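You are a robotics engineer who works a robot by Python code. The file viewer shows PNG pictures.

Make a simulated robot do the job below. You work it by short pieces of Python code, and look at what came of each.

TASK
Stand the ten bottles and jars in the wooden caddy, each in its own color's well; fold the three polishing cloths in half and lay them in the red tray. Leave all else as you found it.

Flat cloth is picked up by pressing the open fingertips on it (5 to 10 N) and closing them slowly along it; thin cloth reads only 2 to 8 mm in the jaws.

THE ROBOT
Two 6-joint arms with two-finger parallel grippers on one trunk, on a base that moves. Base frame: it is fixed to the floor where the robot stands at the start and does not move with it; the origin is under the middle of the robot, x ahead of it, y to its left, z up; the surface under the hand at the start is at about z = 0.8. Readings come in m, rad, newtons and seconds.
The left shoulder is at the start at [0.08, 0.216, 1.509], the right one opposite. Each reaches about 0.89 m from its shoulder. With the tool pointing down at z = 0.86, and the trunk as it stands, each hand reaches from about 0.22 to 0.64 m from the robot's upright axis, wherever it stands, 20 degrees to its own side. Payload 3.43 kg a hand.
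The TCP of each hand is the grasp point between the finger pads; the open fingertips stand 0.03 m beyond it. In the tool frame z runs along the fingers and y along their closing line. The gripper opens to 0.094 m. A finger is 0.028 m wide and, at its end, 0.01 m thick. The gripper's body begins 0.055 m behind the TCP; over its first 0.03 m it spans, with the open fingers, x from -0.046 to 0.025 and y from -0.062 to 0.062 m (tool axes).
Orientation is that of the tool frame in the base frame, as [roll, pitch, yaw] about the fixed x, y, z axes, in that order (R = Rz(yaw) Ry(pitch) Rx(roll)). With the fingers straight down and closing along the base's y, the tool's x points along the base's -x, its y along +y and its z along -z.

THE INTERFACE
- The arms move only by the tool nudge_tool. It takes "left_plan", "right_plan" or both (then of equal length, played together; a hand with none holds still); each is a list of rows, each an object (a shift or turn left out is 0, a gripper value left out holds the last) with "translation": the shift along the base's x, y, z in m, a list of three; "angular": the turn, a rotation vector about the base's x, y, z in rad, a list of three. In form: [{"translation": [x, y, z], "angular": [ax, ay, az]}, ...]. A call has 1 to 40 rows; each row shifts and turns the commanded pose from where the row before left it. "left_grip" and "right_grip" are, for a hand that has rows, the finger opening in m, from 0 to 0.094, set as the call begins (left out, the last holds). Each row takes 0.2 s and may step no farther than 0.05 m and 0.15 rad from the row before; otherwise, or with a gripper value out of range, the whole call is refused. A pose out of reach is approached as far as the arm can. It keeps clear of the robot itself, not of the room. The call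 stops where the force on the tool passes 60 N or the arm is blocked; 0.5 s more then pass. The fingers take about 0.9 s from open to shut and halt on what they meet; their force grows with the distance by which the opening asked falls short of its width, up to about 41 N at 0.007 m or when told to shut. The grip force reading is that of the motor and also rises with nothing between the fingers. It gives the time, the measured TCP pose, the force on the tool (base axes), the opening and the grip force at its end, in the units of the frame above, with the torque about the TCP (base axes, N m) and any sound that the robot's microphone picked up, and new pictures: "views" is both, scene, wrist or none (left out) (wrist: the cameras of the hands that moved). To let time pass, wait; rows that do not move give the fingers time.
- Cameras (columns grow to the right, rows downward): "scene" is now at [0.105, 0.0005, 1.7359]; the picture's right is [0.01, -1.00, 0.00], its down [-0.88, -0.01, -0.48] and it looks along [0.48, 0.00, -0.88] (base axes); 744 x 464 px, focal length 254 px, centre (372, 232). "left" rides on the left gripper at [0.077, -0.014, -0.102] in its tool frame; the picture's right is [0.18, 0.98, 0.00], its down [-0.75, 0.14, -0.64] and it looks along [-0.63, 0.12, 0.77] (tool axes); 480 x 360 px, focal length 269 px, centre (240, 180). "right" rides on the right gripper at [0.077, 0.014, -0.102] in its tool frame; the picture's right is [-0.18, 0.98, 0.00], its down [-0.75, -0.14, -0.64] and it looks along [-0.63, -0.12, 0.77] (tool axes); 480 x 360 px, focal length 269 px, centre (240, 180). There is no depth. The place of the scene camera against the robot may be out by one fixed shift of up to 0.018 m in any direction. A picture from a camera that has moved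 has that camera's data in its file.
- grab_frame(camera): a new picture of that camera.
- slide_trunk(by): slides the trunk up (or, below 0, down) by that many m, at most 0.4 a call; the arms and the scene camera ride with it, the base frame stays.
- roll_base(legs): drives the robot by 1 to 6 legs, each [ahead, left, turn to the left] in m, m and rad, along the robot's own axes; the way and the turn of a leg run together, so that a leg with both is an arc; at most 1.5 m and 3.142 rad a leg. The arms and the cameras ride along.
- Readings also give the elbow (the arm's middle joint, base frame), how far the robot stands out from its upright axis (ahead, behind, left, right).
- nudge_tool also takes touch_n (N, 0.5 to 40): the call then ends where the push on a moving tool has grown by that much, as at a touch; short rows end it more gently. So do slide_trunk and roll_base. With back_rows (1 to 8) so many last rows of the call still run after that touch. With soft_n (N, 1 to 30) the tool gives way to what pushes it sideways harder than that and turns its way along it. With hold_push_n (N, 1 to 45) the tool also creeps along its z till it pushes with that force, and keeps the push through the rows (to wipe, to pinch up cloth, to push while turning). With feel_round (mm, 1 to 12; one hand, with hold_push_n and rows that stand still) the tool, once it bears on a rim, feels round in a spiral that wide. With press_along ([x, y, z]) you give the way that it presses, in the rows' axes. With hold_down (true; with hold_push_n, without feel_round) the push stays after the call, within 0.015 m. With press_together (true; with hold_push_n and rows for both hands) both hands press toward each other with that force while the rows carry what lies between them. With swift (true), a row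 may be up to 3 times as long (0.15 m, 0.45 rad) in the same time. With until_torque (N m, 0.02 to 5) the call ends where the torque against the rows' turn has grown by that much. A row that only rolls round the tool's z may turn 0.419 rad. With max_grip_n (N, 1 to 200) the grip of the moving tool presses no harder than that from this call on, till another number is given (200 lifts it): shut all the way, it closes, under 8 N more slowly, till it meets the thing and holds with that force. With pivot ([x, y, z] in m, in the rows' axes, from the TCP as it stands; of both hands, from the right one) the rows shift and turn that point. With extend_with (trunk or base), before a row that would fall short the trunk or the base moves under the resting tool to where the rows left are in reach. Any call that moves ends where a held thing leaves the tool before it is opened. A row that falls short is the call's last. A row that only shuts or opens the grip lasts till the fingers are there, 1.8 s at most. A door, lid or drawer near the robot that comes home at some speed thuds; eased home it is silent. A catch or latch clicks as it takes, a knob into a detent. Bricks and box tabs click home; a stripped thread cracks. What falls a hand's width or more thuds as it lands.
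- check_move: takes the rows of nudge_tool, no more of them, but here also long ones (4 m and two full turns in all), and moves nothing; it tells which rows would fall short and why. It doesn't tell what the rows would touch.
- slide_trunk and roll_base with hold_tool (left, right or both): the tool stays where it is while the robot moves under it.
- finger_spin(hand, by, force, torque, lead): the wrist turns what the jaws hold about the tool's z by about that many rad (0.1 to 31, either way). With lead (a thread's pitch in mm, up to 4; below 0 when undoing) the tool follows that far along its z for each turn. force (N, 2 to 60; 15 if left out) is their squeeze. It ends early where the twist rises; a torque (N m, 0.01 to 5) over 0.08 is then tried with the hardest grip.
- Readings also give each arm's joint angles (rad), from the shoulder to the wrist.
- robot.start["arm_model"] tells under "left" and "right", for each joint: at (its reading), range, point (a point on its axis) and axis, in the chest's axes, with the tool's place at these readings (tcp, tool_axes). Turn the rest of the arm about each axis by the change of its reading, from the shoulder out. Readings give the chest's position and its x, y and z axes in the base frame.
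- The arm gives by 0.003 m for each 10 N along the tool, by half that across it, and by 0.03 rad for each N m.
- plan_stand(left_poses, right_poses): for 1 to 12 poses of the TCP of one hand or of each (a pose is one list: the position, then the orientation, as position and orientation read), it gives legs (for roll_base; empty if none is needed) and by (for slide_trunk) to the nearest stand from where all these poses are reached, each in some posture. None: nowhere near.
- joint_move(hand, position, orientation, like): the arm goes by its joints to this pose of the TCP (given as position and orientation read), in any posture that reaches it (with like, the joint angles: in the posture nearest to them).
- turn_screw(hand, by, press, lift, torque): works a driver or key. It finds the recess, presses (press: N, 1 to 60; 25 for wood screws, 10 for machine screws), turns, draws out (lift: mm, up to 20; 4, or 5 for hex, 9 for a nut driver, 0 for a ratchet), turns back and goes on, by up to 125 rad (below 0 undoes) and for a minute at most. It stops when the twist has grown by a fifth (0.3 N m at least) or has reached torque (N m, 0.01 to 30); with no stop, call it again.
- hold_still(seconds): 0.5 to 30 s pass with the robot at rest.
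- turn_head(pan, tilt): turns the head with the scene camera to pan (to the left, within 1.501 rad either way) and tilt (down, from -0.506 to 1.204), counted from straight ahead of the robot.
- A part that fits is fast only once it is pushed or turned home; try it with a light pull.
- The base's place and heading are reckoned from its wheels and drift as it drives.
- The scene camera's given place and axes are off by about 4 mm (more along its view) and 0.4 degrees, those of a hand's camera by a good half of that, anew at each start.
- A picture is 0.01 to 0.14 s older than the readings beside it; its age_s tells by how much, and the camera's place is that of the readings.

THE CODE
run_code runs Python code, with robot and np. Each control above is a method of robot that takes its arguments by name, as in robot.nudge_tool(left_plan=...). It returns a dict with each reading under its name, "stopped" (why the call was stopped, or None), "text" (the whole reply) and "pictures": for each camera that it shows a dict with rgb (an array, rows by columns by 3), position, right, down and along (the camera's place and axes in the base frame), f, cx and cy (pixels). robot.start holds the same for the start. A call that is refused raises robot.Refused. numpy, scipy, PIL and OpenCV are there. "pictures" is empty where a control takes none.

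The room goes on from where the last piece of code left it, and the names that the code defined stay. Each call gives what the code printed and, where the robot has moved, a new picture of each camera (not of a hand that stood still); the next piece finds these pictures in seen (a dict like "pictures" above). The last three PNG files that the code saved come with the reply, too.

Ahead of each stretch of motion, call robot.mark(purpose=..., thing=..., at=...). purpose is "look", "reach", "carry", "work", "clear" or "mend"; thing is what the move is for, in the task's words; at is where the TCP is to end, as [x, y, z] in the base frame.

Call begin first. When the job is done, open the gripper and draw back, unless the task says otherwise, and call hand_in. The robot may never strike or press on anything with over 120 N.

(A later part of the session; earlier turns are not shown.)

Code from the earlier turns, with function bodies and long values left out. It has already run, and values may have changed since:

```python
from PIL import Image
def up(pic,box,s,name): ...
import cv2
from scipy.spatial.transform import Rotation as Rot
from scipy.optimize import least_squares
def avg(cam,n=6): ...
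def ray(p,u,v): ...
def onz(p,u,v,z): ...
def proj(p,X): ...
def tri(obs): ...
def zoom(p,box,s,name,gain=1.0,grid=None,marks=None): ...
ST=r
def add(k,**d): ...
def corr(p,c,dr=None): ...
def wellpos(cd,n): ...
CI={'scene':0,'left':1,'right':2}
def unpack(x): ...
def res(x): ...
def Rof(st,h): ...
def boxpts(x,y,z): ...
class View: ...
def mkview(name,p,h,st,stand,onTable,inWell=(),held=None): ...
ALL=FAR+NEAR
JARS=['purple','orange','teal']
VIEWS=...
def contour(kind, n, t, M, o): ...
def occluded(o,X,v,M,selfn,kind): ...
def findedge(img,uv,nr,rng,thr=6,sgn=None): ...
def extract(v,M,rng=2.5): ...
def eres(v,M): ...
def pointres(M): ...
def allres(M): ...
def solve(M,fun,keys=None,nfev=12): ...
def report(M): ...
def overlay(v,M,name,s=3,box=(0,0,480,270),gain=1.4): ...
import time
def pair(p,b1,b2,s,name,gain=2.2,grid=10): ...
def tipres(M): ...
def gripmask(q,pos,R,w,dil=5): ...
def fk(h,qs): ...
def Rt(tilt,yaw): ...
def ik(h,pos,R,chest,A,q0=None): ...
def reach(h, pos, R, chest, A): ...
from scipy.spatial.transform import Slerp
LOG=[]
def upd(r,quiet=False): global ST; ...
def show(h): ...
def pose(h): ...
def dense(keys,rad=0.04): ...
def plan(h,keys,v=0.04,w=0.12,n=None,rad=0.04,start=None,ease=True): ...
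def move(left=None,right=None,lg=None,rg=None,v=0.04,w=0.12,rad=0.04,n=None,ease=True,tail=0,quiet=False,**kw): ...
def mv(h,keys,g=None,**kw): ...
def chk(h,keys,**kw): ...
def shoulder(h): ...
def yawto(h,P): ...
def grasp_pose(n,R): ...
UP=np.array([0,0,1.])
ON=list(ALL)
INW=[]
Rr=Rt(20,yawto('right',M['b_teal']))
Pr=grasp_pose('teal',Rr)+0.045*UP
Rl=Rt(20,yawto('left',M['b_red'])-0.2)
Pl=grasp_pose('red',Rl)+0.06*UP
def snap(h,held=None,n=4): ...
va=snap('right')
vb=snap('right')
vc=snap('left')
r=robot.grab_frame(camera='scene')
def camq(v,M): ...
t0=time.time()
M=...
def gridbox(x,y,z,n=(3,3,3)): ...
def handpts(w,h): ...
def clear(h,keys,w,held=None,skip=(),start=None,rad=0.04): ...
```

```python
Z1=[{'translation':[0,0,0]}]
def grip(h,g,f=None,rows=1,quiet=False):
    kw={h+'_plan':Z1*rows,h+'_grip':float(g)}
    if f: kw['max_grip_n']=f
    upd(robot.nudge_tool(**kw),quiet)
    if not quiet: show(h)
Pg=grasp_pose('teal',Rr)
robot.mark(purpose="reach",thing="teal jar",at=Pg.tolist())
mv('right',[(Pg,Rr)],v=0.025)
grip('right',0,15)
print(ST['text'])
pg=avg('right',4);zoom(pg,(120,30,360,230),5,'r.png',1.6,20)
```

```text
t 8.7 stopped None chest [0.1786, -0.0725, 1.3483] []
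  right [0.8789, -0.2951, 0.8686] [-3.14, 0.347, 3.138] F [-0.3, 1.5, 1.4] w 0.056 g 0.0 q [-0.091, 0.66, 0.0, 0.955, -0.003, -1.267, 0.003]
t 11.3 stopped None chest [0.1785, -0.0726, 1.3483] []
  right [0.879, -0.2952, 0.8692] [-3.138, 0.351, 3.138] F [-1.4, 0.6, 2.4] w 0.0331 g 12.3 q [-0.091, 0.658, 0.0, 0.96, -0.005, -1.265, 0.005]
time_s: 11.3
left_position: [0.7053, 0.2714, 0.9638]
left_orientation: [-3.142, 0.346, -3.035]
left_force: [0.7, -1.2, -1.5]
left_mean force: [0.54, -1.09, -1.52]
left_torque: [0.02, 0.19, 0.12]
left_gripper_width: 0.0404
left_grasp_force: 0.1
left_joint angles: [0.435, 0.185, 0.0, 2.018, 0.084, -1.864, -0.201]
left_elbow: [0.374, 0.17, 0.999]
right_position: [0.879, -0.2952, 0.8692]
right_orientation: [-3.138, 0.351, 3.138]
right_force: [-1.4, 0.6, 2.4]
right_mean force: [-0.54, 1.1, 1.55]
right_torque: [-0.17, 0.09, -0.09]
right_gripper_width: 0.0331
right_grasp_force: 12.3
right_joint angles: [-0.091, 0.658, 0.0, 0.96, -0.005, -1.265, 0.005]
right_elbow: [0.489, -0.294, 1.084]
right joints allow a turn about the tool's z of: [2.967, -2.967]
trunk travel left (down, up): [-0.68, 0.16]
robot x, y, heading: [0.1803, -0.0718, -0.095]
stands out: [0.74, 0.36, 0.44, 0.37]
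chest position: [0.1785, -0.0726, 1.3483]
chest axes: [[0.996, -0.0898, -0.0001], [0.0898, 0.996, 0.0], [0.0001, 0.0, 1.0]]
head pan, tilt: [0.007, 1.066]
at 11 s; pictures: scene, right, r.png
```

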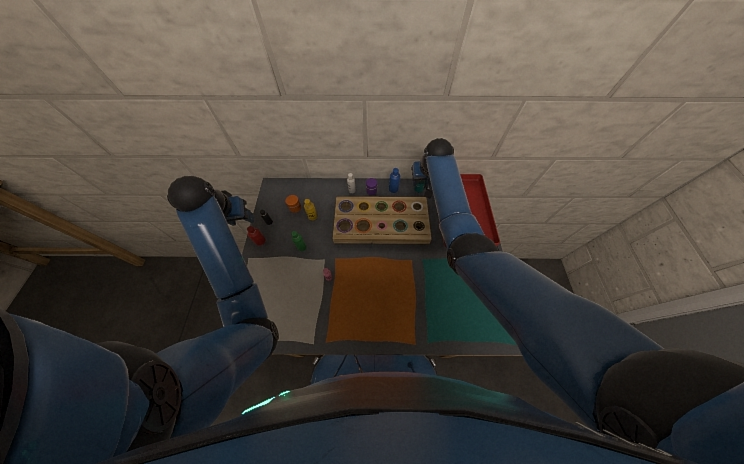

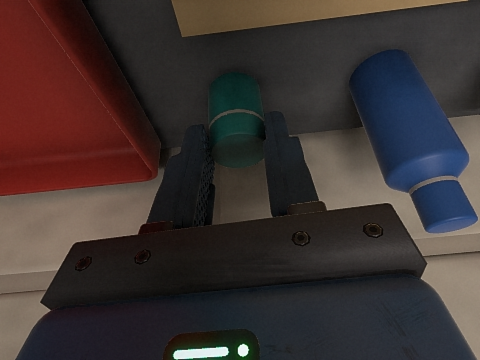

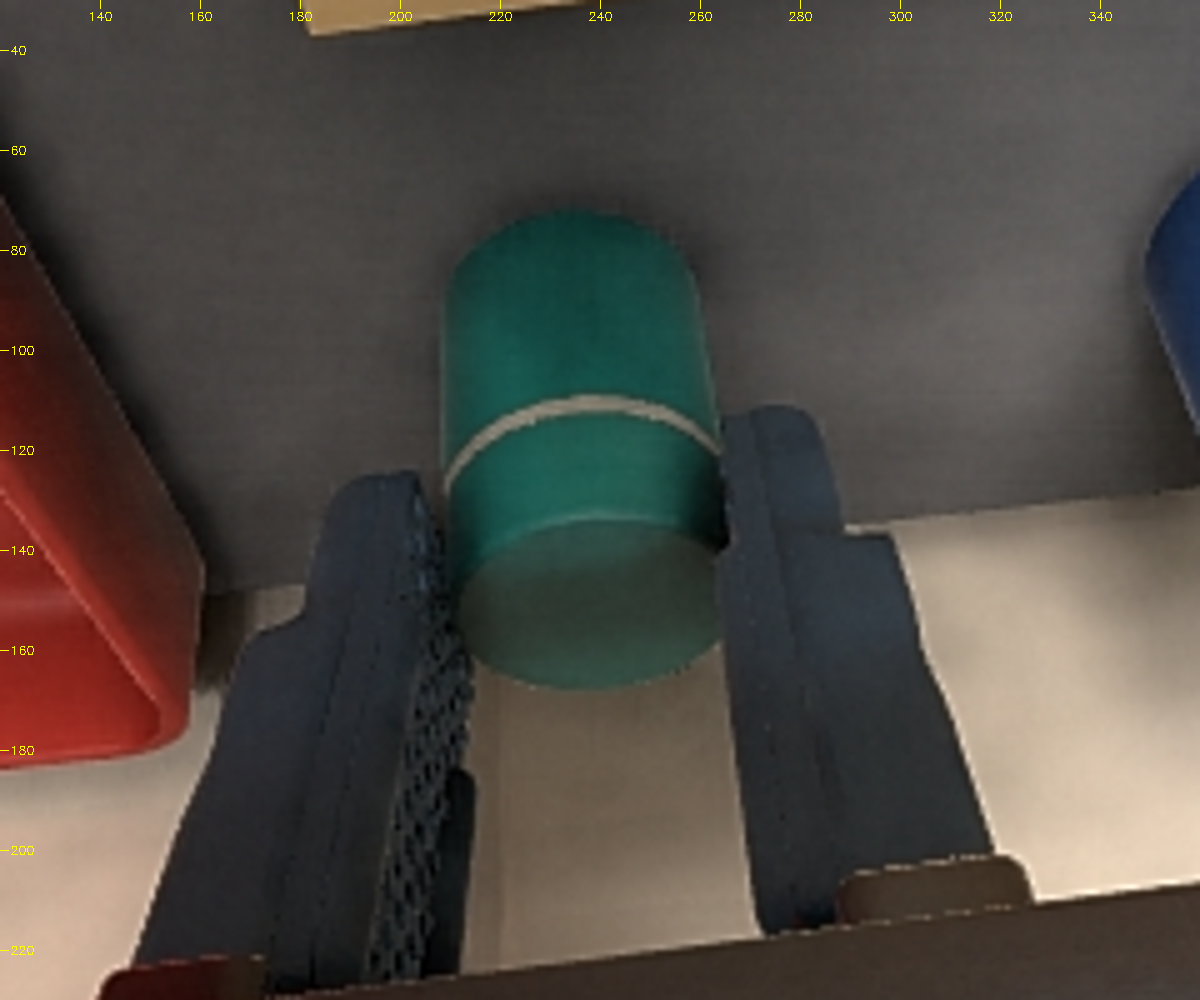

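```python
HELD={}
def take(h,n):
    P,R=pose(h);b=M['b_'+n];base=np.array([b[0],b[1],M['zt'][0]]);c=R.T@(base-P);ax=R.T@UP
    c=c-np.array([0,1,0])*(c+ax*b[3])[1]   # jaws centre it
    HELD[h]=dict(n=n,c=c,ax=ax,R=R);ON.remove(n)
def heldpts(h):
    H=HELD[h];b=M['b_'+H['n']];e1=np.cross(H['ax'],[0,1,0]);e1/=np.linalg.norm(e1);e2=np.cross(H['ax'],e1);t=np.linspace(0,2*np.pi,12,endpoint=False)
    return np.vstack([H['c']+H['ax']*z+b[2]*(np.cos(t)[:,None]*e1+np.sin(t)[:,None]*e2) for z in np.linspace(0,0.8*b[3],5)])
def upright(h,yaw):
    H=HELD[h];R=H['R'];y0=np.arctan2(-R[0,1],R[1,1]);R=Rot.from_euler('z',yaw-y0).as_matrix()@R
    a=R@H['ax'];k=np.cross(a,UP);return Rot.from_rotvec(k).as_matrix()@R
def tcp_for(h,base,R): return np.array(base)-R@HELD[h]['c']
def hcont(kind,t,c,ax,b,o):
    _,_,R_,H,rc=b;ax=ax/np.linalg.norm(ax);d=o-c;d=d-ax*(d@ax);D=np.linalg.norm(d);e1=d/D;e2=np.cross(ax,e1);t=np.asarray(t)[:,None]
    if kind=='base': return c+ax*0.0005+R_*(np.cos(t)*e1+np.sin(t)*e2)
    if kind=='top': return c+ax*H+rc*(np.cos(t)*e1+np.sin(t)*e2)
    a=(1 if kind[-1]=='+' else -1)*np.arccos(R_/D);return c+R_*(np.cos(a)*e1+np.sin(a)*e2)+ax*t*H
def measure(h,name='m.png',rngs=(3,2,1.5),v=None,init=None):
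    H=HELD[h];n=H['n'];P,R=pose(h);c0=P+R@H['c'];a0=R@H['ax'];b0=M['b_'+n].copy()
    if v is None: v=snap(h,held=(c0,b0[2],b0[3]),n=5)
    q=camq(v,M);o=q['position'];img=np.asarray(v.p['rgb'],float);mask=gripmask(q,v.pos,v.R,v.w-0.003,3)
    def st(x):
        top=c0+a0*b0[3]+[x[0],x[1],x[4]];ax=a0+[x[2],x[3],0];ax/=np.linalg.norm(ax);b=b0.copy();b[2]+=x[5];return top-ax*b0[3],ax,b
    x=np.zeros(6) if init is None else np.array(init,float)
    for rng in rngs:
        c,ax,b=st(x);E=[]
        for kind,t in [('base',np.linspace(-1.35,1.35,21)),('side+',np.linspace(0.05,0.62,12)),('side-',np.linspace(0.05,0.62,12)),('top',np.linspace(0,2*np.pi,30,endpoint=False))]:
            uv=proj(q,hcont(kind,t,c,ax,b,o));tg=proj(q,hcont(kind,t+1e-3,c,ax,b,o))-uv;nr=np.c_[tg[:,1],-tg[:,0]];nr/=np.linalg.norm(nr,axis=1)[:,None]
            ok=(uv[:,1]>3)&~mask[np.clip(uv[:,1].astype(int),0,359),np.clip(uv[:,0].astype(int),0,479)]
            e,g=findedge(img,uv,nr,rng,thr=4);ok&=g
            if ok.any(): E.append((kind,t[ok],e[ok],nr[ok]))
        def f(x):
            c,ax,b=st(x);return np.concatenate([((proj(q,hcont(k,t,c,ax,b,o))-e)*nr).sum(1)/0.6 for k,t,e,nr in E]+[x/[0.001,0.001,0.02,0.02,0.0005,0.0003]])
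        s=least_squares(f,x,loss='cauchy',x_scale=[1e-3,1e-3,1e-2,1e-2,1e-3,1e-3]);x=s.x
    c,ax,b=st(x);v.held=(c,b[2]-0.002,b[3])
    N=dict(M);dw=np.zeros(2)
    def shifted(d): N=dict(M);N['cd']=M['cd']+[d[0],d[1],0,0,0,0];return N
    for rng in (3,1.5):
        extract(v,shifted(dw),rng);w=wellpos(M['cd'],n)
        wt=[(1 if np.linalg.norm(wellpos(M['cd'],e[1])-w)<0.01 else 0.35) if e[0] in('hole','ring') else 0 for e in v.E]
        dw=least_squares(lambda d:np.concatenate([r_*w_/0.5 for r_,w_ in zip(eres(v,shifted(d)),wt)]+[d/0.003]),dw,loss='cauchy',x_scale=1e-3).x
    w=wellpos(M['cd'],n)+[dw[0],dw[1],0]
    print(n,'held fit',x,'rms',np.sqrt(np.mean(s.fun[:-6]**2)).round(2),[(k,len(t)) for k,t,_,_ in E],'\n base',c,'axis',ax,'well',w,'dw',dw,'own rim pts',sum(len(e[2]) for e in v.E if e[1]==n),'OFFSET well-base',w-c)
    uv=proj(q,c);box=(int(np.clip(uv[0]-130,0,220)),0,int(np.clip(uv[0]-130,0,220))+260,190);overlay(v,shifted(dw),name,5,box,1.5)
    im=np.array(Image.open(name))
    for k,t,e,nr in E:
        for m,ee in zip(proj(q,hcont(k,t,c,ax,b,o)),e):
            cv2.circle(im,(int((ee[0]-box[0])*5),int(ee[1]*5)),2,(255,0,255),-1);cv2.circle(im,(int((m[0]-box[0])*5),int(m[1]*5)),1,(255,255,0),-1)
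    Image.fromarray(im).save(name)
    H['fit']=dict(c=R.T@(c-P),ax=R.T@ax,w=w,v=v)
def carry_keys(h,yaw=None,zb=0.012,via=(),hover=0.007):
    H=HELD[h];w=wellpos(M['cd'],H['n']);P,R=pose(h);c=P+R@H['c'];yaw=yawto(h,w) if yaw is None else yaw;R1=upright(h,yaw);zc=w[2]+zb
    pts=[np.r_[c[:2],zc]]+[np.r_[p[:2],w[2]+p[2]] for p in via]+[np.r_[w[:2],zc]]
    L=np.r_[0,np.cumsum(np.linalg.norm(np.diff(pts,axis=0),axis=1))];sl=Slerp([0,1],Rot.from_matrix([R,R1]))
    keys=[]
    for p,l in zip(pts,L/L[-1]): Rk=sl(min(l,1)).as_matrix();keys.append((tcp_for(h,p,Rk),Rk))
    keys.append((tcp_for(h,w+hover*UP,R1),R1));return keys
take('right','teal')
K=carry_keys('right',yaw=0.1,zb=0.028)
print(clear('right',K,0.033,heldpts('right'),rad=0.03),chk('right',K))
robot.mark(purpose="carry",thing="teal jar",at=(K[-1][0]-0.031*UP).tolist())
mv('right',K,rad=0.03)
measure('right')
```

```text
[(('held', 'caddy'), 0.007), (('finger', 'tray'), 0.0213), (('body', 'blue'), 0.0304), (('held', 'tray'), 0.0354)] every row is in reach
t 13.5 stopped None chest [0.1788, -0.0726, 1.3483] []
  right [0.7055, -0.1997, 0.9093] [3.138, 0.353, -3.039] F [0.6, 0.4, 0.0] w 0.0331 g 12.5 q [-0.305, 0.185, 0.0, 1.829, -0.037, -1.663, 0.103]
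teal held fit [ 0.0033  0.001   0.0309  0.0153 -0.0025  0.001 ] rms 0.63 [('base', 21), ('side+', 11), ('side-', 5), ('top', 17)] 
 base [ 0.7152 -0.1982  0.8417] axis [0.0296 0.0084 0.9995] well [ 0.7126 -0.1992  0.8376] dw [-0.0015 -0.0005] own rim pts 29 OFFSET well-base [-0.0026 -0.001  -0.004 ]
at 13 s; pictures: scene, right, m.png
```

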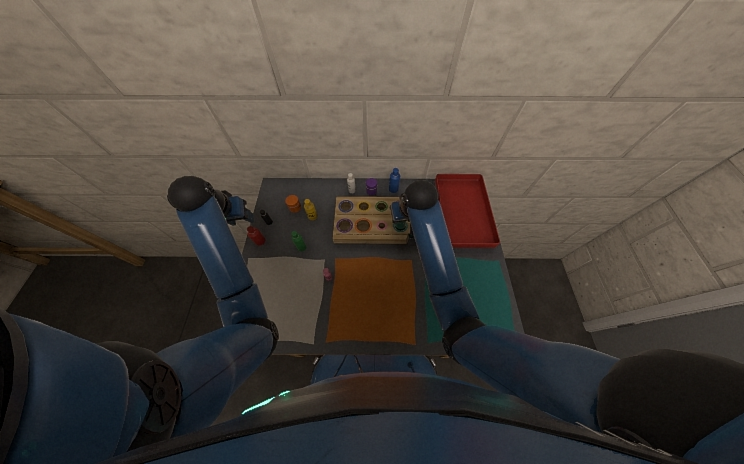

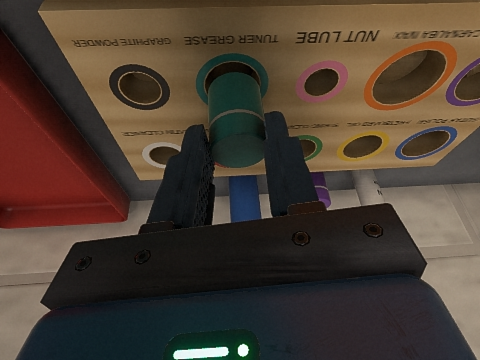

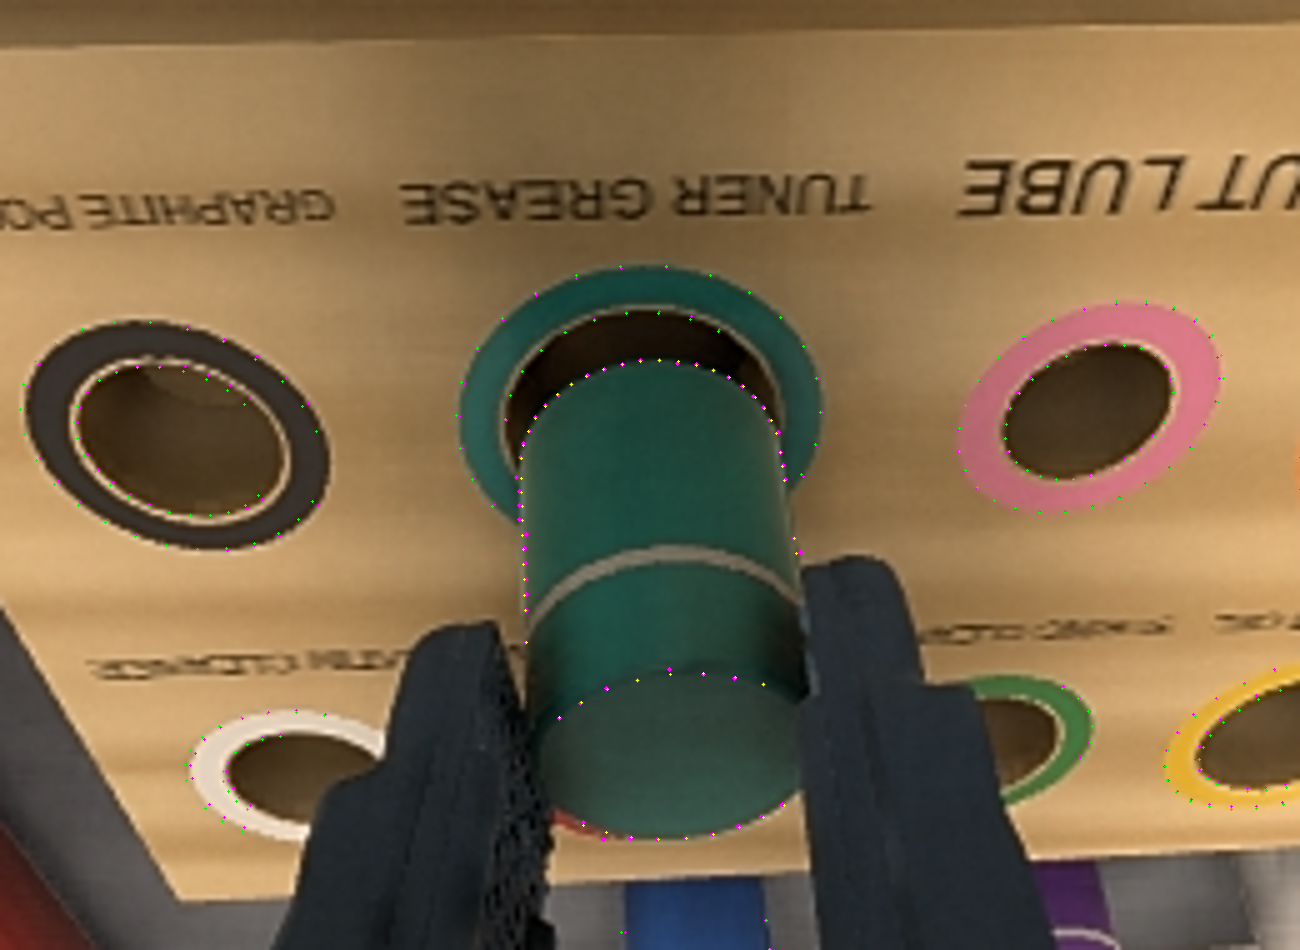

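```python
M['fil']=np.array([0.001,0.001])
def rimpts(kind,er,c,ax,b,o,fil):
    _,_,R_,H,rc=b
    if kind=='base': f=fil[0];X=c+ax*f+(R_-f)*er;sg=-1
    else: f=fil[1];X=c+ax*(H-f)+(rc-f)*er;sg=1
    d=o-X;dr_=(d*er).sum(1);dz=d@ax;L=np.hypot(dr_,dz)
    nrr,nz=dz/L,-dr_/L
    if kind=='top':
        near=dr_>0;k=np.clip(dr_/L*2,0,1);nrr=np.where(near,1-0.3*k,nrr);nz=np.where(near,0.7*k,nz)
    return X+f*(nrr[:,None]*er+nz[:,None]*ax)
_contour=contour
def contour(kind,n,t,M,o):
    if kind in('top','base'):
        b=M['b_'+n];t=np.asarray(t,float);return rimpts(kind,np.c_[np.cos(t),np.sin(t),0*t],np.array([b[0],b[1],M['zt'][0]]),UP,b,o,M['fil'])
    return _contour(kind,n,t,M,o)
def hcont(kind,t,c,ax,b,o):
    _,_,R_,H,rc=b;ax=ax/np.linalg.norm(ax);d=o-c;d=d-ax*(d@ax);D=np.linalg.norm(d);e1=d/D;e2=np.cross(ax,e1);t=np.asarray(t)[:,None]
    if kind in('base','top'): return rimpts(kind,np.cos(t)*e1+np.sin(t)*e2,c,ax,b,o,M['fil'])
    a=(1 if kind[-1]=='+' else -1)*np.arccos(R_/D);return c+R_*(np.cos(a)*e1+np.sin(a)*e2)+ax*t*H
def rob(r): r=np.asarray(r,float);return r*np.sqrt(np.log1p(r*r+1e-12)/(r*r+1e-12))
def allres(M):
    o=list(rob(pointres(M)))
    for v in VIEWS:
        if v.E: o+=list(rob(np.concatenate(eres(v,M))/0.7)*0.75)
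    C=M['C'];o+=list(C[0,:3]/0.011)+list(C[0,3:]/0.006)
    for i in (1,2): o+=list(C[i,:3]/[0.0023,0.0023,0.007])+list(C[i,3:]/0.004)
    o+=list(M['dr']/[0.004,0.004,0.006])+[(M['zt'][0]-0.8)/0.01]
    for n in ALL:
        o+=[(M['h_'+n][0]-M['b_'+n][2]-0.001)/0.001,(M['b_'+n][4]-(M['b_'+n][2] if n in JARS else 0.008))/(0.0003 if n in JARS else 0.003)]
    o+=list(tipres(M))+list((M['vp']/0.0004).ravel())+list((M['fil']-0.001)/0.001)
    return np.array(o)
def solve(M,fun,keys=None,nfev=8):
    keys=keys or list(M);sz=[M[k].size for k in keys]
    def put(x):
        N=dict(M);i=0
        for k,s in zip(keys,sz): N[k]=x[i:i+s].reshape(M[k].shape);i+=s
        return N
    s=least_squares(lambda x:fun(put(x)),np.concatenate([M[k].ravel() for k in keys]),x_scale=0.001,max_nfev=nfev)
    return put(s.x),s
def refit(new=2,rngs=(3,1.5),allv=False,nfev=6):
    global M
    M['vp']=np.vstack([M['vp'],np.zeros((len(VIEWS)-len(M['vp']),3))])
    for i,v in enumerate(VIEWS): v.i=i
    t0=time.time()
    for rng in rngs:
        for v in VIEWS:
            if v.i>=len(VIEWS)-new: extract(v,M,rng)
            elif allv: extract(v,M,1.5)
        M,s=solve(M,allres,nfev=nfev);print('cost',round(s.cost,1),len(s.fun),round(time.time()-t0,1))
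vh=VIEWS.pop()
vg=mkview('Rg',pg,'right',LOG[-2],1,ALL);VIEWS+= [vg,vh]
refit(2,allv=True);report(M);print(M['vp'],M['fg'],M['fil'])
overlay(vg,M,'r.png');overlay(vh,M,'l.png')
```

```text
cost 99.0 1924 9.2
cost 87.9 1923 15.8
[[-0.0143 -0.0068  0.0137  0.0016  0.001  -0.0022]
 [ 0.0007 -0.0004  0.0043  0.0013 -0.001   0.0017]
 [ 0.0019 -0.001  -0.0093  0.0012  0.0011  0.0007]]
[-0.0001 -0.0009  0.0007]
[ 0.7593 -0.1408 -0.0852  0.0618  0.0778  0.8355]
[0.8021]
[0.0064]
blue    well [ 0.8086 -0.0209  0.8355] rh [0.0197] bottle [ 0.8964 -0.2007  0.0188  0.1029  0.0103]
yellow  well [ 0.8033 -0.0825  0.8355] rh [0.0173] bottle [0.7967 0.0994 0.0166 0.093  0.0089]
green   well [ 0.7981 -0.1441  0.8355] rh [0.0156] bottle [0.6772 0.132  0.0143 0.0985 0.0083]
red     well [ 0.7928 -0.2057  0.8355] rh [0.019] bottle [0.7133 0.2735 0.018  0.0836 0.0099]
white   well [ 0.7876 -0.2673  0.8355] rh [0.0145] bottle [ 0.9008 -0.0438  0.0135  0.0884  0.0079]
purple  well [ 0.7311 -0.0142  0.8355] rh [0.0213] bottle [ 0.8928 -0.117   0.0198  0.0505  0.0198]
orange  well [ 0.7258 -0.0759  0.8355] rh [0.0228] bottle [0.8405 0.165  0.022  0.0461 0.0219]
pink    well [ 0.7206 -0.1375  0.8355] rh [0.0114] bottle [0.5657 0.0425 0.0106 0.0639 0.008 ]
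teal    well [ 0.7153 -0.1991  0.8355] rh [0.0182] bottle [ 0.8886 -0.2956  0.0167  0.049   0.017 ]
black   well [ 0.7101 -0.2607  0.8355] rh [0.0127] bottle [0.7843 0.251  0.0114 0.067  0.0087]
[[-0.0003  0.0001 -0.0002]
 [-0.0002 -0.     -0.0001]
 [-0.0002 -0.     -0.0002]
 [-0.0001 -0.0001 -0.    ]
 [ 0.      0.      0.    ]
 [-0.0001  0.0001 -0.0001]
 [-0.0003  0.     -0.0002]
 [ 0.     -0.      0.0001]
 [ 0.0002 -0.      0.0003]] [0.0138 0.0485 0.0299] [0.0006 0.0003]
at 13 s; pictures: r.png, l.png
```

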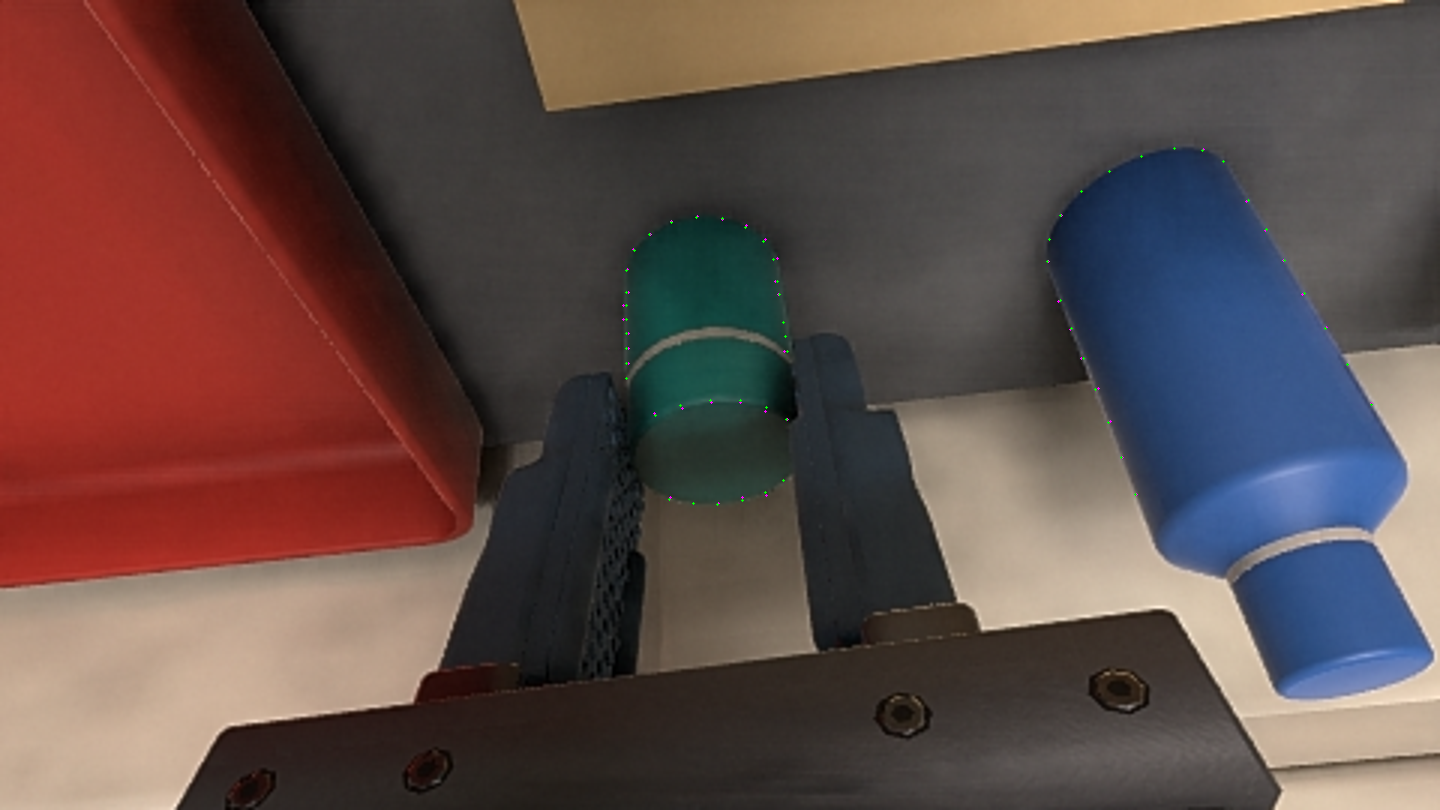

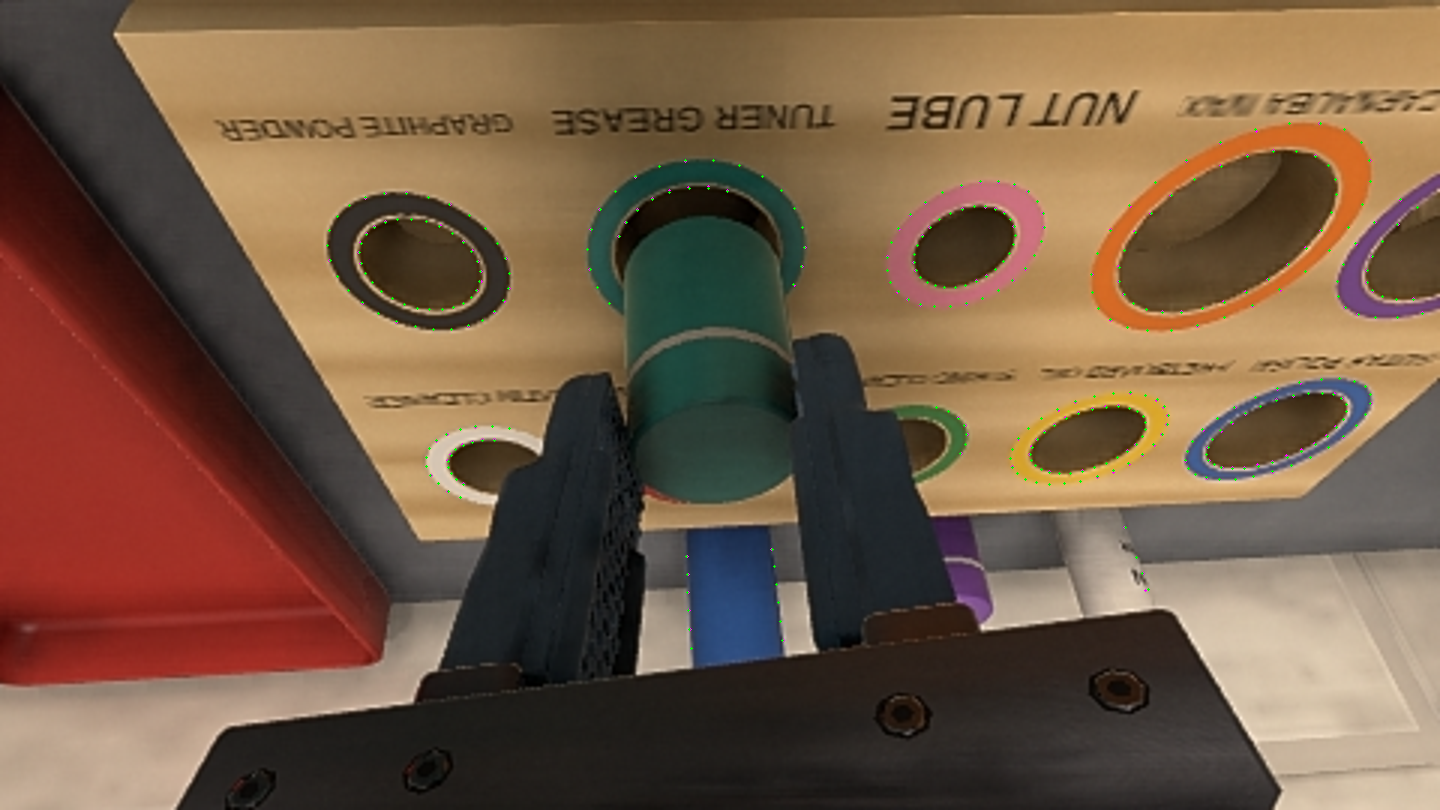

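```python
def measure(h,name='m.png',rngs=(3,2,1.5),v=None,init=None,sig=(0.0007,0.0007,0.015,0.015,0.0003,0.0002)):
    H=HELD[h];n=H['n'];P,R=pose(h);c0=P+R@H['c'];a0=R@H['ax'];b0=M['b_'+n].copy()
    if v is None: v=snap(h,held=(c0,b0[2],b0[3]),n=5)
    q=corr(v.p,M['C'][CI[h]]);o=q['position'];img=np.asarray(v.p['rgb'],float);mask=gripmask(q,v.pos,v.R,v.w-0.003,3)
    def st(x):
        top=c0+a0*b0[3]+[x[0],x[1],x[4]];ax=a0+[x[2],x[3],0];ax/=np.linalg.norm(ax);b=b0.copy();b[2]+=x[5];return top-ax*b0[3],ax,b
    x=np.zeros(6) if init is None else np.array(init,float)
    for rng in rngs:
        c,ax,b=st(x);E=[]
        for kind,t in [('base',np.linspace(-1.35,1.35,21)),('side+',np.linspace(0.05,0.62,12)),('side-',np.linspace(0.05,0.62,12)),('top',np.linspace(0,2*np.pi,30,endpoint=False))]:
            uv=proj(q,hcont(kind,t,c,ax,b,o));tg=proj(q,hcont(kind,t+1e-3,c,ax,b,o))-uv;nr=np.c_[tg[:,1],-tg[:,0]];nr/=np.linalg.norm(nr,axis=1)[:,None]
            ok=(uv[:,1]>3)&~mask[np.clip(uv[:,1].astype(int),0,359),np.clip(uv[:,0].astype(int),0,479)]
            e,g=findedge(img,uv,nr,rng,thr=4);ok&=g
            if ok.any(): E.append((kind,t[ok],e[ok],nr[ok]))
        def f(x):
            c,ax,b=st(x);return np.concatenate([0.6*rob(((proj(q,hcont(k,t,c,ax,b,o))-e)*nr).sum(1)/0.7) for k,t,e,nr in E]+[x/sig])
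        s=least_squares(f,x,x_scale=[1e-3,1e-3,1e-2,1e-2,1e-3,1e-3]);x=s.x
    c,ax,b=st(x);v.held=(c,b[2]-0.002,b[3]);dw=np.zeros(2)
    def shifted(d): N=dict(M);N['cd']=M['cd']+[d[0],d[1],0,0,0,0];N['vp']=M['vp']*0;return N
    for rng in (3,1.5):
        extract(v,shifted(dw),rng);w=wellpos(M['cd'],n)
        wt=[(1 if e[1]==n else 0.35) if e[0] in('hole','ring') else 0 for e in v.E]
        dw=least_squares(lambda d:np.concatenate([rob(r_/0.5)*w_ for r_,w_ in zip(eres(v,shifted(d)),wt)]+[d/0.003]),dw,x_scale=1e-3).x
    w=wellpos(M['cd'],n)+[dw[0],dw[1],0]
    print(n,'held fit',x,'rms',np.sqrt(np.mean(s.fun[:-6]**2)).round(2),[(k,len(t)) for k,t,_,_ in E],'\n base',c,'axis',ax,'well',w,'dw',dw,'own rim pts',sum(len(e[2]) for e in v.E if e[1]==n),'OFFSET well-base',w-c)
    uv=proj(q,c);box=(int(np.clip(uv[0]-130,0,220)),0,int(np.clip(uv[0]-130,0,220))+260,190);overlay(v,shifted(dw),name,4,box,1.5)
    im=np.array(Image.open(name))
    for k,t,e,nr in E:
        for m,ee in zip(proj(q,hcont(k,t,c,ax,b,o)),e):
            cv2.circle(im,(int((ee[0]-box[0])*4),int(ee[1]*4)),2,(255,0,255),-1);cv2.circle(im,(int((m[0]-box[0])*4),int(m[1]*4)),1,(255,255,0),-1)
    Image.fromarray(im).save(name)
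    H['fit']=dict(c=R.T@(c-P),ax=R.T@ax,w=w,v=v)
b=M['b_teal'];HELD['right'].update(c=vg.R.T@(np.array([b[0],b[1],M['zt'][0]])-vg.pos),ax=vg.R.T@UP)
print(HELD['right']['c'])
measure('right',v=vh)
```

```text
[ 0.0141 -0.0001  0.0663]
teal held fit [ 0.0001  0.0002  0.0126 -0.0058  0.      0.0001] rms 0.37 [('base', 21), ('side+', 12), ('side-', 7), ('top', 16)] 
 base [ 0.7147 -0.1981  0.8422] axis [ 0.0113 -0.0128  0.9999] well [ 0.7148 -0.1991  0.8355] dw [-0.0005 -0.    ] own rim pts 31 OFFSET well-base [ 0.0002 -0.001  -0.0068]
at 13 s; pictures: m.png
```

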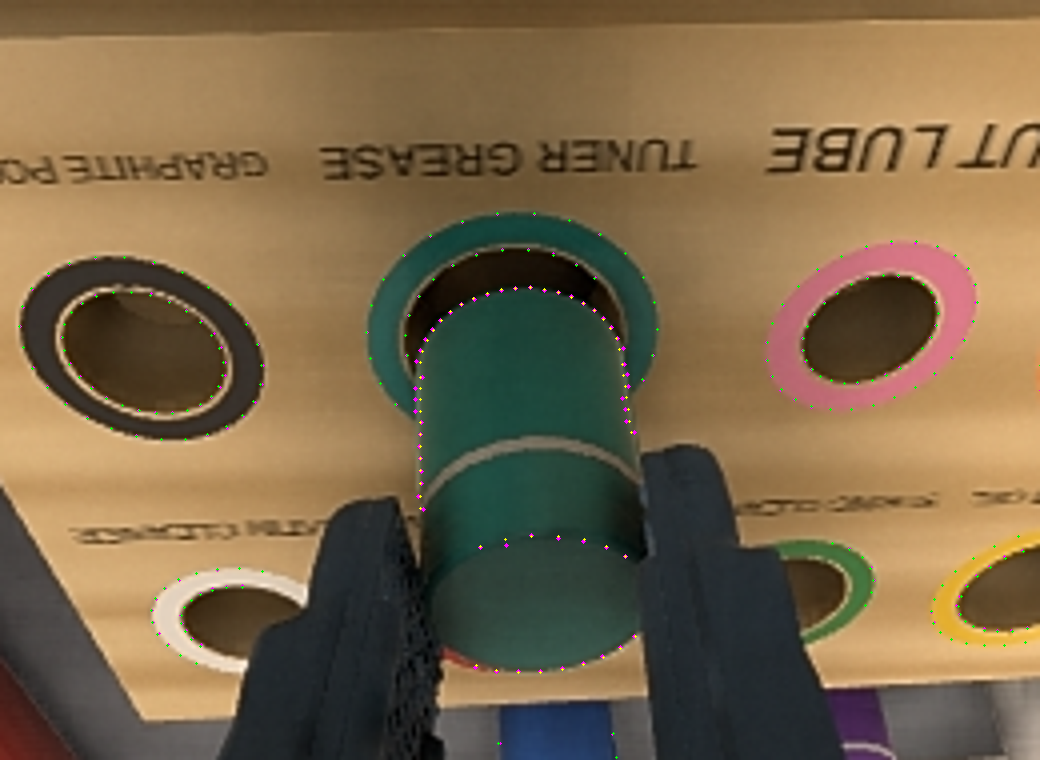

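```python
def insert(h,depth=0.026,touch=6,ka=0.6):
    H=HELD[h];F=H['fit'];P,R=pose(h);a=R@F['ax'];R1=Rot.from_rotvec(ka*np.cross(a,UP)).as_matrix()@R;w=F['w']
    p1=w+0.0035*UP-R1@F['c'];p2=w-depth*UP-R1@F['c'];n=int(np.ceil((p1[2]-p2[2])/0.005))
    rows=[{'translation':(p1-P).tolist(),'angular':Rot.from_matrix(R1@R.T).as_rotvec().tolist()}]+[{'translation':((p2-p1)/n).tolist()}]*n
    upd(robot.nudge_tool(**{h+'_plan':rows},touch_n=touch));show(h)
    P,R=pose(h);c=P+R@F['c'];print('base rel. well',c-w);return (c-w)[2]
insert('right')
zoom(avg('right',2),(120,0,360,200),4,'r.png',1.6,20)
```

```text
t 15.1 stopped None chest [0.1784, -0.0726, 1.3483] []
  right [0.7061, -0.2, 0.8791] [-3.133, 0.361, -3.035] F [0.4, 0.4, 4.6] w 0.0331 g 12.7 q [-0.311, 0.159, 0.0, 1.763, -0.047, -1.564, 0.106]
base rel. well [ 0.001  -0.     -0.0233]
at 15 s; pictures: scene, right, r.png
```

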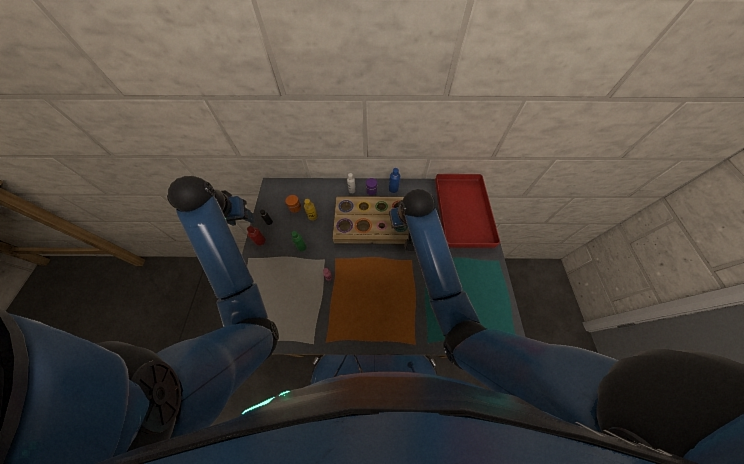

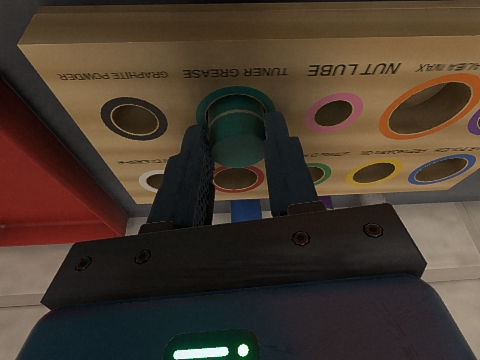

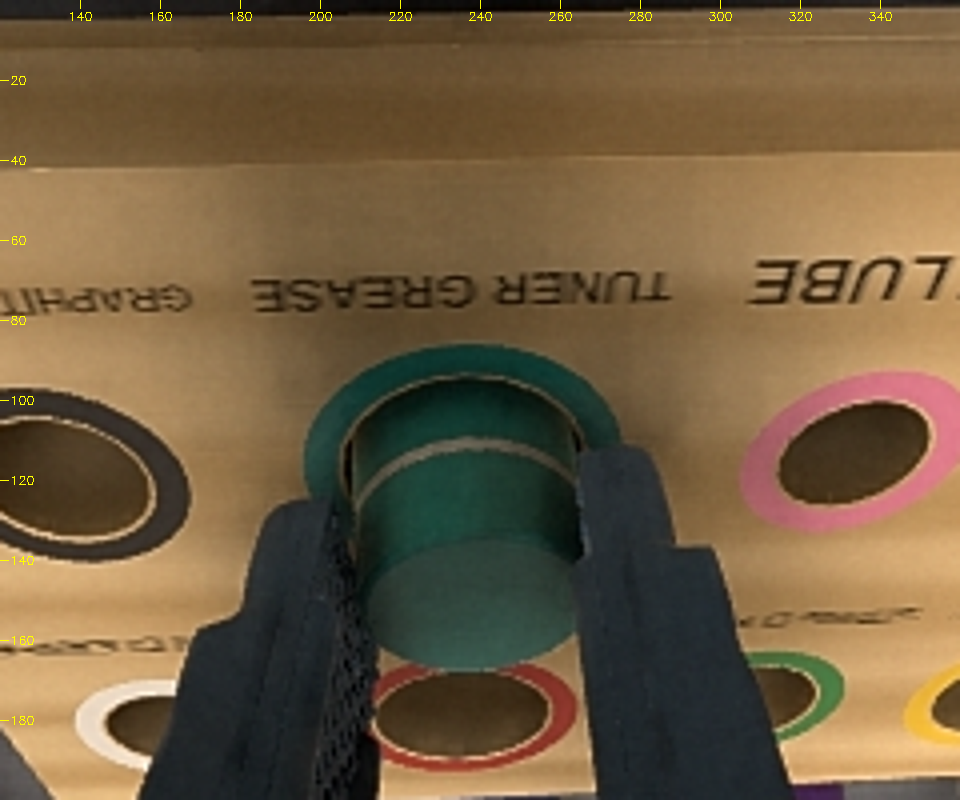

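```python
def release(h,g):
    n=HELD[h]['n'];robot.mark(purpose="clear",thing=n+(" jar" if n in JARS else " bottle"),at=(pose(h)[0]+0.04*UP).tolist())
    grip(h,g);INW.append(n);del HELD[h]
def name_(n): return n+(" jar" if n in JARS else " bottle")
def approach_keys(h,n,R,pre=0.04,lift=0.035,via=(),over=0.012):
    P,R0=pose(h);Pp=grasp_pose(n,R)+pre*UP
    return ([(P+lift*UP,R0,0.02)] if lift else [])+list(via)+[(Pp+over*UP-0.02*np.r_[R[:2,2]/np.linalg.norm(R[:2,2]),0],R),(Pp,R)]
def chestnow(): return np.array(ST['chest position']),np.array(ST['chest axes']).T
Rr=Rt(22,yawto('right',M['b_purple'])-0.1)
print(reach('right',grasp_pose('purple',Rr),Rr,*chestnow()))
release('right',0.058)
K=approach_keys('right','purple',Rr,over=0.008)
print(clear('right',K,0.058,skip=['teal']),clear('right',K+[(grasp_pose('purple',Rr),Rr)],0.058,skip=['teal','purple']),chk('right',K+[(grasp_pose('purple',Rr),Rr)]))
```

```text
(np.float64(0.023867784631567357), np.float64(0.8726781479675059), np.float64(1.816587078195817))
t 16.1 stopped None chest [0.1787, -0.0725, 1.3482] []
  right [0.7064, -0.1998, 0.8786] [-3.135, 0.359, -3.035] F [0.2, 1.1, -0.3] w 0.0581 g 0.0 q [-0.311, 0.161, 0.0, 1.761, -0.047, -1.566, 0.106]
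[(('finger', 'caddy'), 0.0099), (('finger', 'blue'), 0.0188), (('finger', 'white'), 0.021), (('finger', 'purple'), 0.0261)] [(('finger', 'caddy'), 0.0099), (('finger', 'white'), 0.0113), (('finger', 'blue'), 0.0154), (('body', 'blue'), 0.0206)] every row is in reach
at 16 s; pictures: scene, right
```

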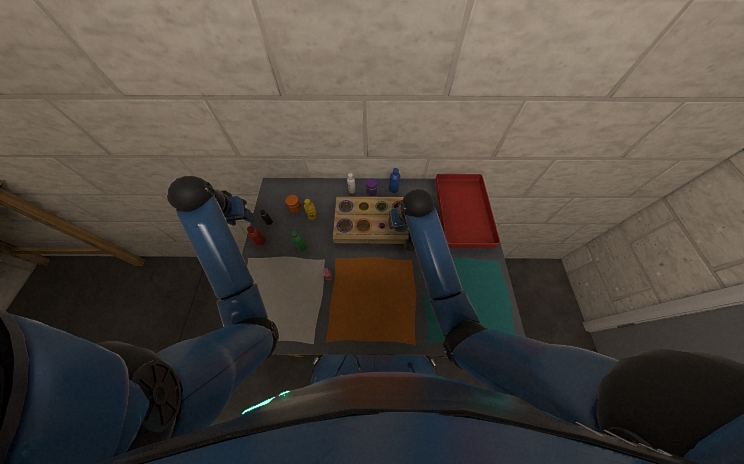

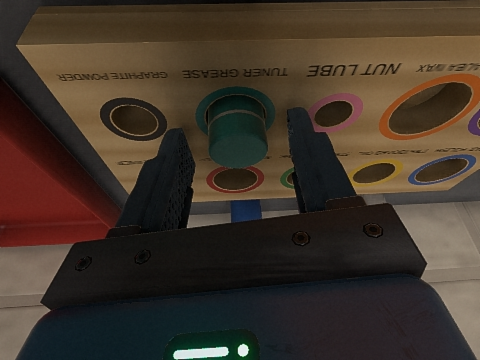

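```python
def approach_keys(h,n,R,pre=0.04,lift=0.04,via=(),over=0.015,back=0.06):
    P,R0=pose(h);Pp=grasp_pose(n,R)+pre*UP
    return ([(P+lift*UP,R0,0.02)] if lift else [])+list(via)+[(Pp+over*UP-back*np.r_[R[:2,2]/np.linalg.norm(R[:2,2]),0],R),(Pp,R)]
K=approach_keys('right','purple',Rr,over=0.01,back=0.07)
print(clear('right',K,0.058,skip=['teal']))
robot.mark(purpose="reach",thing="purple jar",at=grasp_pose('purple',Rr).tolist())
mv('right',K)
v=snap('right');refit(2);report(M);overlay(v,M,'r.png')
print(clear('right',[(grasp_pose('purple',Rr),Rr)],0.058,skip=['purple']))
```

```text
[(('finger', 'caddy'), 0.0099), (('finger', 'blue'), 0.0188), (('finger', 'white'), 0.021), (('finger', 'purple'), 0.0261)]
t 18.2 stopped None chest [0.1786, -0.0725, 1.3483] []
  right [0.8835, -0.1178, 0.9073] [-3.14, 0.379, -2.976] F [0.0, 0.0, -0.1] w 0.0581 g 0.0 q [-0.37, 0.747, 0.0, 0.909, -0.045, -1.281, 0.12]
cost 101.8 2033 11.6
cost 98.0 2044 19.9
[[-0.0143 -0.0068  0.0135  0.0015  0.0009 -0.0024]
 [ 0.0006 -0.0003  0.0043  0.0014 -0.0004  0.0019]
 [ 0.0019 -0.0009 -0.0094  0.0014  0.0014  0.0004]]
[-0.0002 -0.0008  0.0006]
[ 0.7593 -0.1407 -0.0848  0.0619  0.0778  0.8354]
[0.8021]
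[0.0064]
blue    well [ 0.8086 -0.0207  0.8354] rh [0.0197] bottle [ 0.8963 -0.2007  0.0188  0.1029  0.0103]
yellow  well [ 0.8033 -0.0823  0.8354] rh [0.0173] bottle [0.7966 0.0996 0.0166 0.093  0.0089]
green   well [ 0.7981 -0.144   0.8354] rh [0.0156] bottle [0.6771 0.1322 0.0143 0.0985 0.0083]
red     well [ 0.7929 -0.2056  0.8354] rh [0.019] bottle [0.7132 0.2735 0.018  0.0835 0.0098]
white   well [ 0.7876 -0.2673  0.8354] rh [0.0145] bottle [ 0.9009 -0.0437  0.0135  0.0879  0.008 ]
purple  well [ 0.731  -0.0141  0.8354] rh [0.0213] bottle [ 0.8931 -0.1165  0.0198  0.0506  0.0201]
orange  well [ 0.7258 -0.0757  0.8354] rh [0.0228] bottle [0.8404 0.1652 0.022  0.0461 0.0218]
pink    well [ 0.7206 -0.1374  0.8354] rh [0.0114] bottle [0.5655 0.0426 0.0106 0.0639 0.0079]
teal    well [ 0.7153 -0.199   0.8354] rh [0.0182] bottle [ 0.8885 -0.2956  0.0167  0.049   0.0169]
black   well [ 0.7101 -0.2607  0.8354] rh [0.0127] bottle [0.7842 0.2511 0.0114 0.067  0.0087]
[(('finger', 'white'), 0.0108), (('finger', 'blue'), 0.0158), (('body', 'blue'), 0.0207), (('finger', 'caddy'), 0.0271)]
at 18 s; pictures: scene, right, r.png
```

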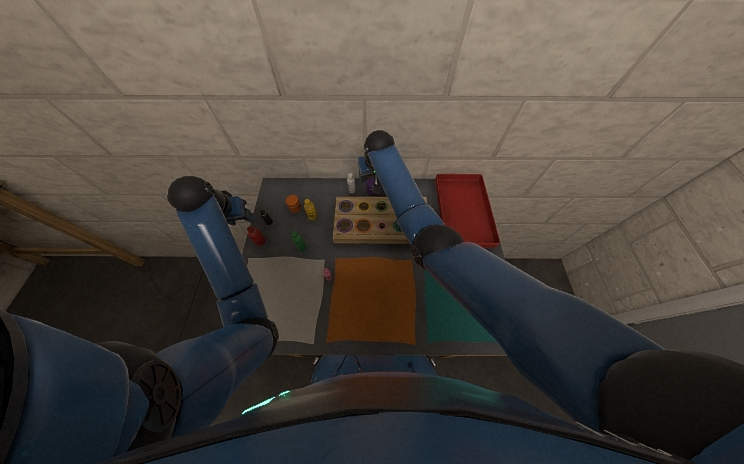

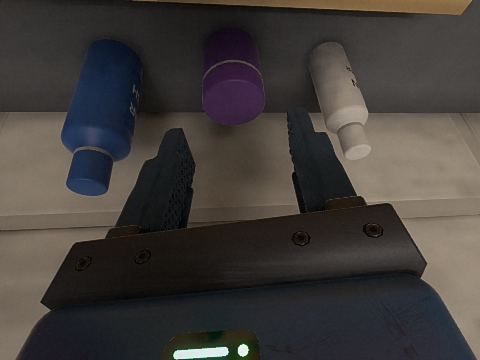

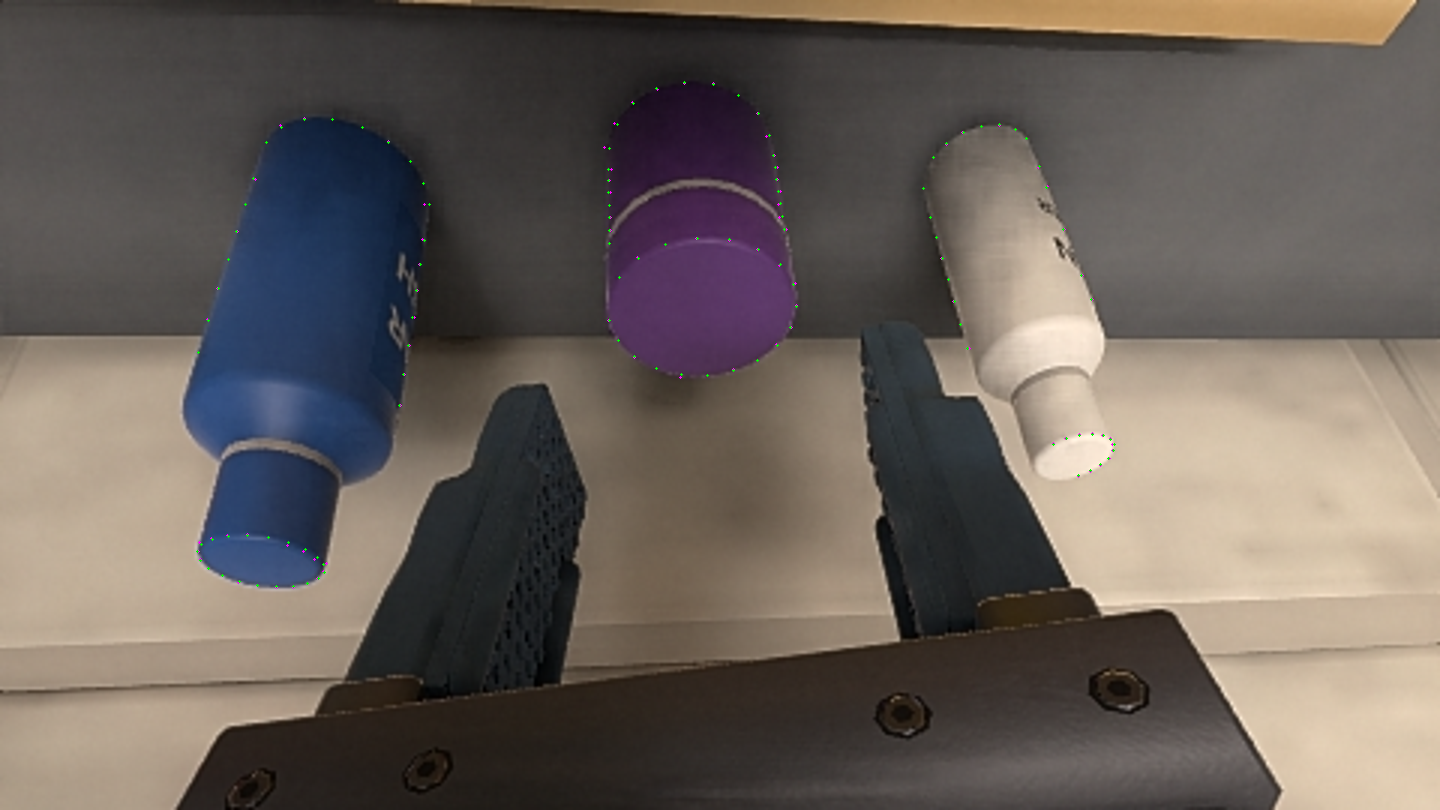

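```python
def pick(h,n,R,f=15):
    Pg=grasp_pose(n,R);mv(h,[(Pg,R)],v=0.025);grip(h,0,f);take(h,n)
    b=M['b_'+n];print('expected width',2*b[4],'c',HELD[h]['c'])
    assert abs(ST[h+'_gripper_width']-2*b[4])<0.004
def carry(h,K,rad=0.03,minc=0.004,**kw):
    cl=clear(h,K,ST[h+'_gripper_width'],heldpts(h),rad=rad);ck=chk(h,K,rad=rad);print(cl,ck)
    assert cl[0][1]>minc and ck.startswith('every')
    robot.mark(purpose="carry",thing=name_(HELD[h]['n']),at=(K[-1][0]-0.031*UP).tolist())
    mv(h,K,rad=rad,**kw);measure(h)
pick('right','purple',Rr)
K=carry_keys('right',yaw=0.4,zb=0.028,via=[(0.81,-0.11,0.028)])
carry('right',K)
```

```text
t 19.1 stopped None chest [0.1786, -0.0725, 1.3483] []
  right [0.8838, -0.1182, 0.8674] [-3.138, 0.386, -2.976] F [-0.2, -0.2, 0.3] w 0.0581 g 0.0 q [-0.372, 0.761, 0.0, 0.756, -0.052, -1.134, 0.129]
t 21.2 stopped None chest [0.1784, -0.0727, 1.3483] []
  right [0.8842, -0.1183, 0.8681] [3.14, 0.386, -2.978] F [-0.4, -0.3, 0.8] w 0.0395 g 12.5 q [-0.37, 0.763, 0.0, 0.754, -0.047, -1.134, 0.127]
expected width 0.04015760682845963 c [ 0.0165 -0.0001  0.0646]
[(('held', 'caddy'), 0.007), (('finger', 'white'), 0.0197), (('body', 'blue'), 0.0202), (('finger', 'blue'), 0.0246)] every row is in reach
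t 23.6 stopped None chest [0.1788, -0.0726, 1.3483] []
  right [0.7228, -0.0175, 0.9084] [3.14, 0.382, -2.744] F [0.8, 0.7, 0.3] w 0.0395 g 12.6 q [-0.628, 0.384, 0.0, 1.532, -0.051, -1.536, 0.131]
purple held fit [-0.0004  0.0003  0.0141 -0.0034 -0.0001  0.0001] rms 0.33 [('base', 21), ('side+', 11), ('side-', 8), ('top', 17)] 
 base [ 0.7298 -0.0136  0.8422] axis [ 0.0178 -0.0019  0.9998] well [ 0.7302 -0.0145  0.8354] dw [-0.0009 -0.0004] own rim pts 29 OFFSET well-base [ 0.0004 -0.001  -0.0069]
at 24 s; pictures: scene, right, m.png
```

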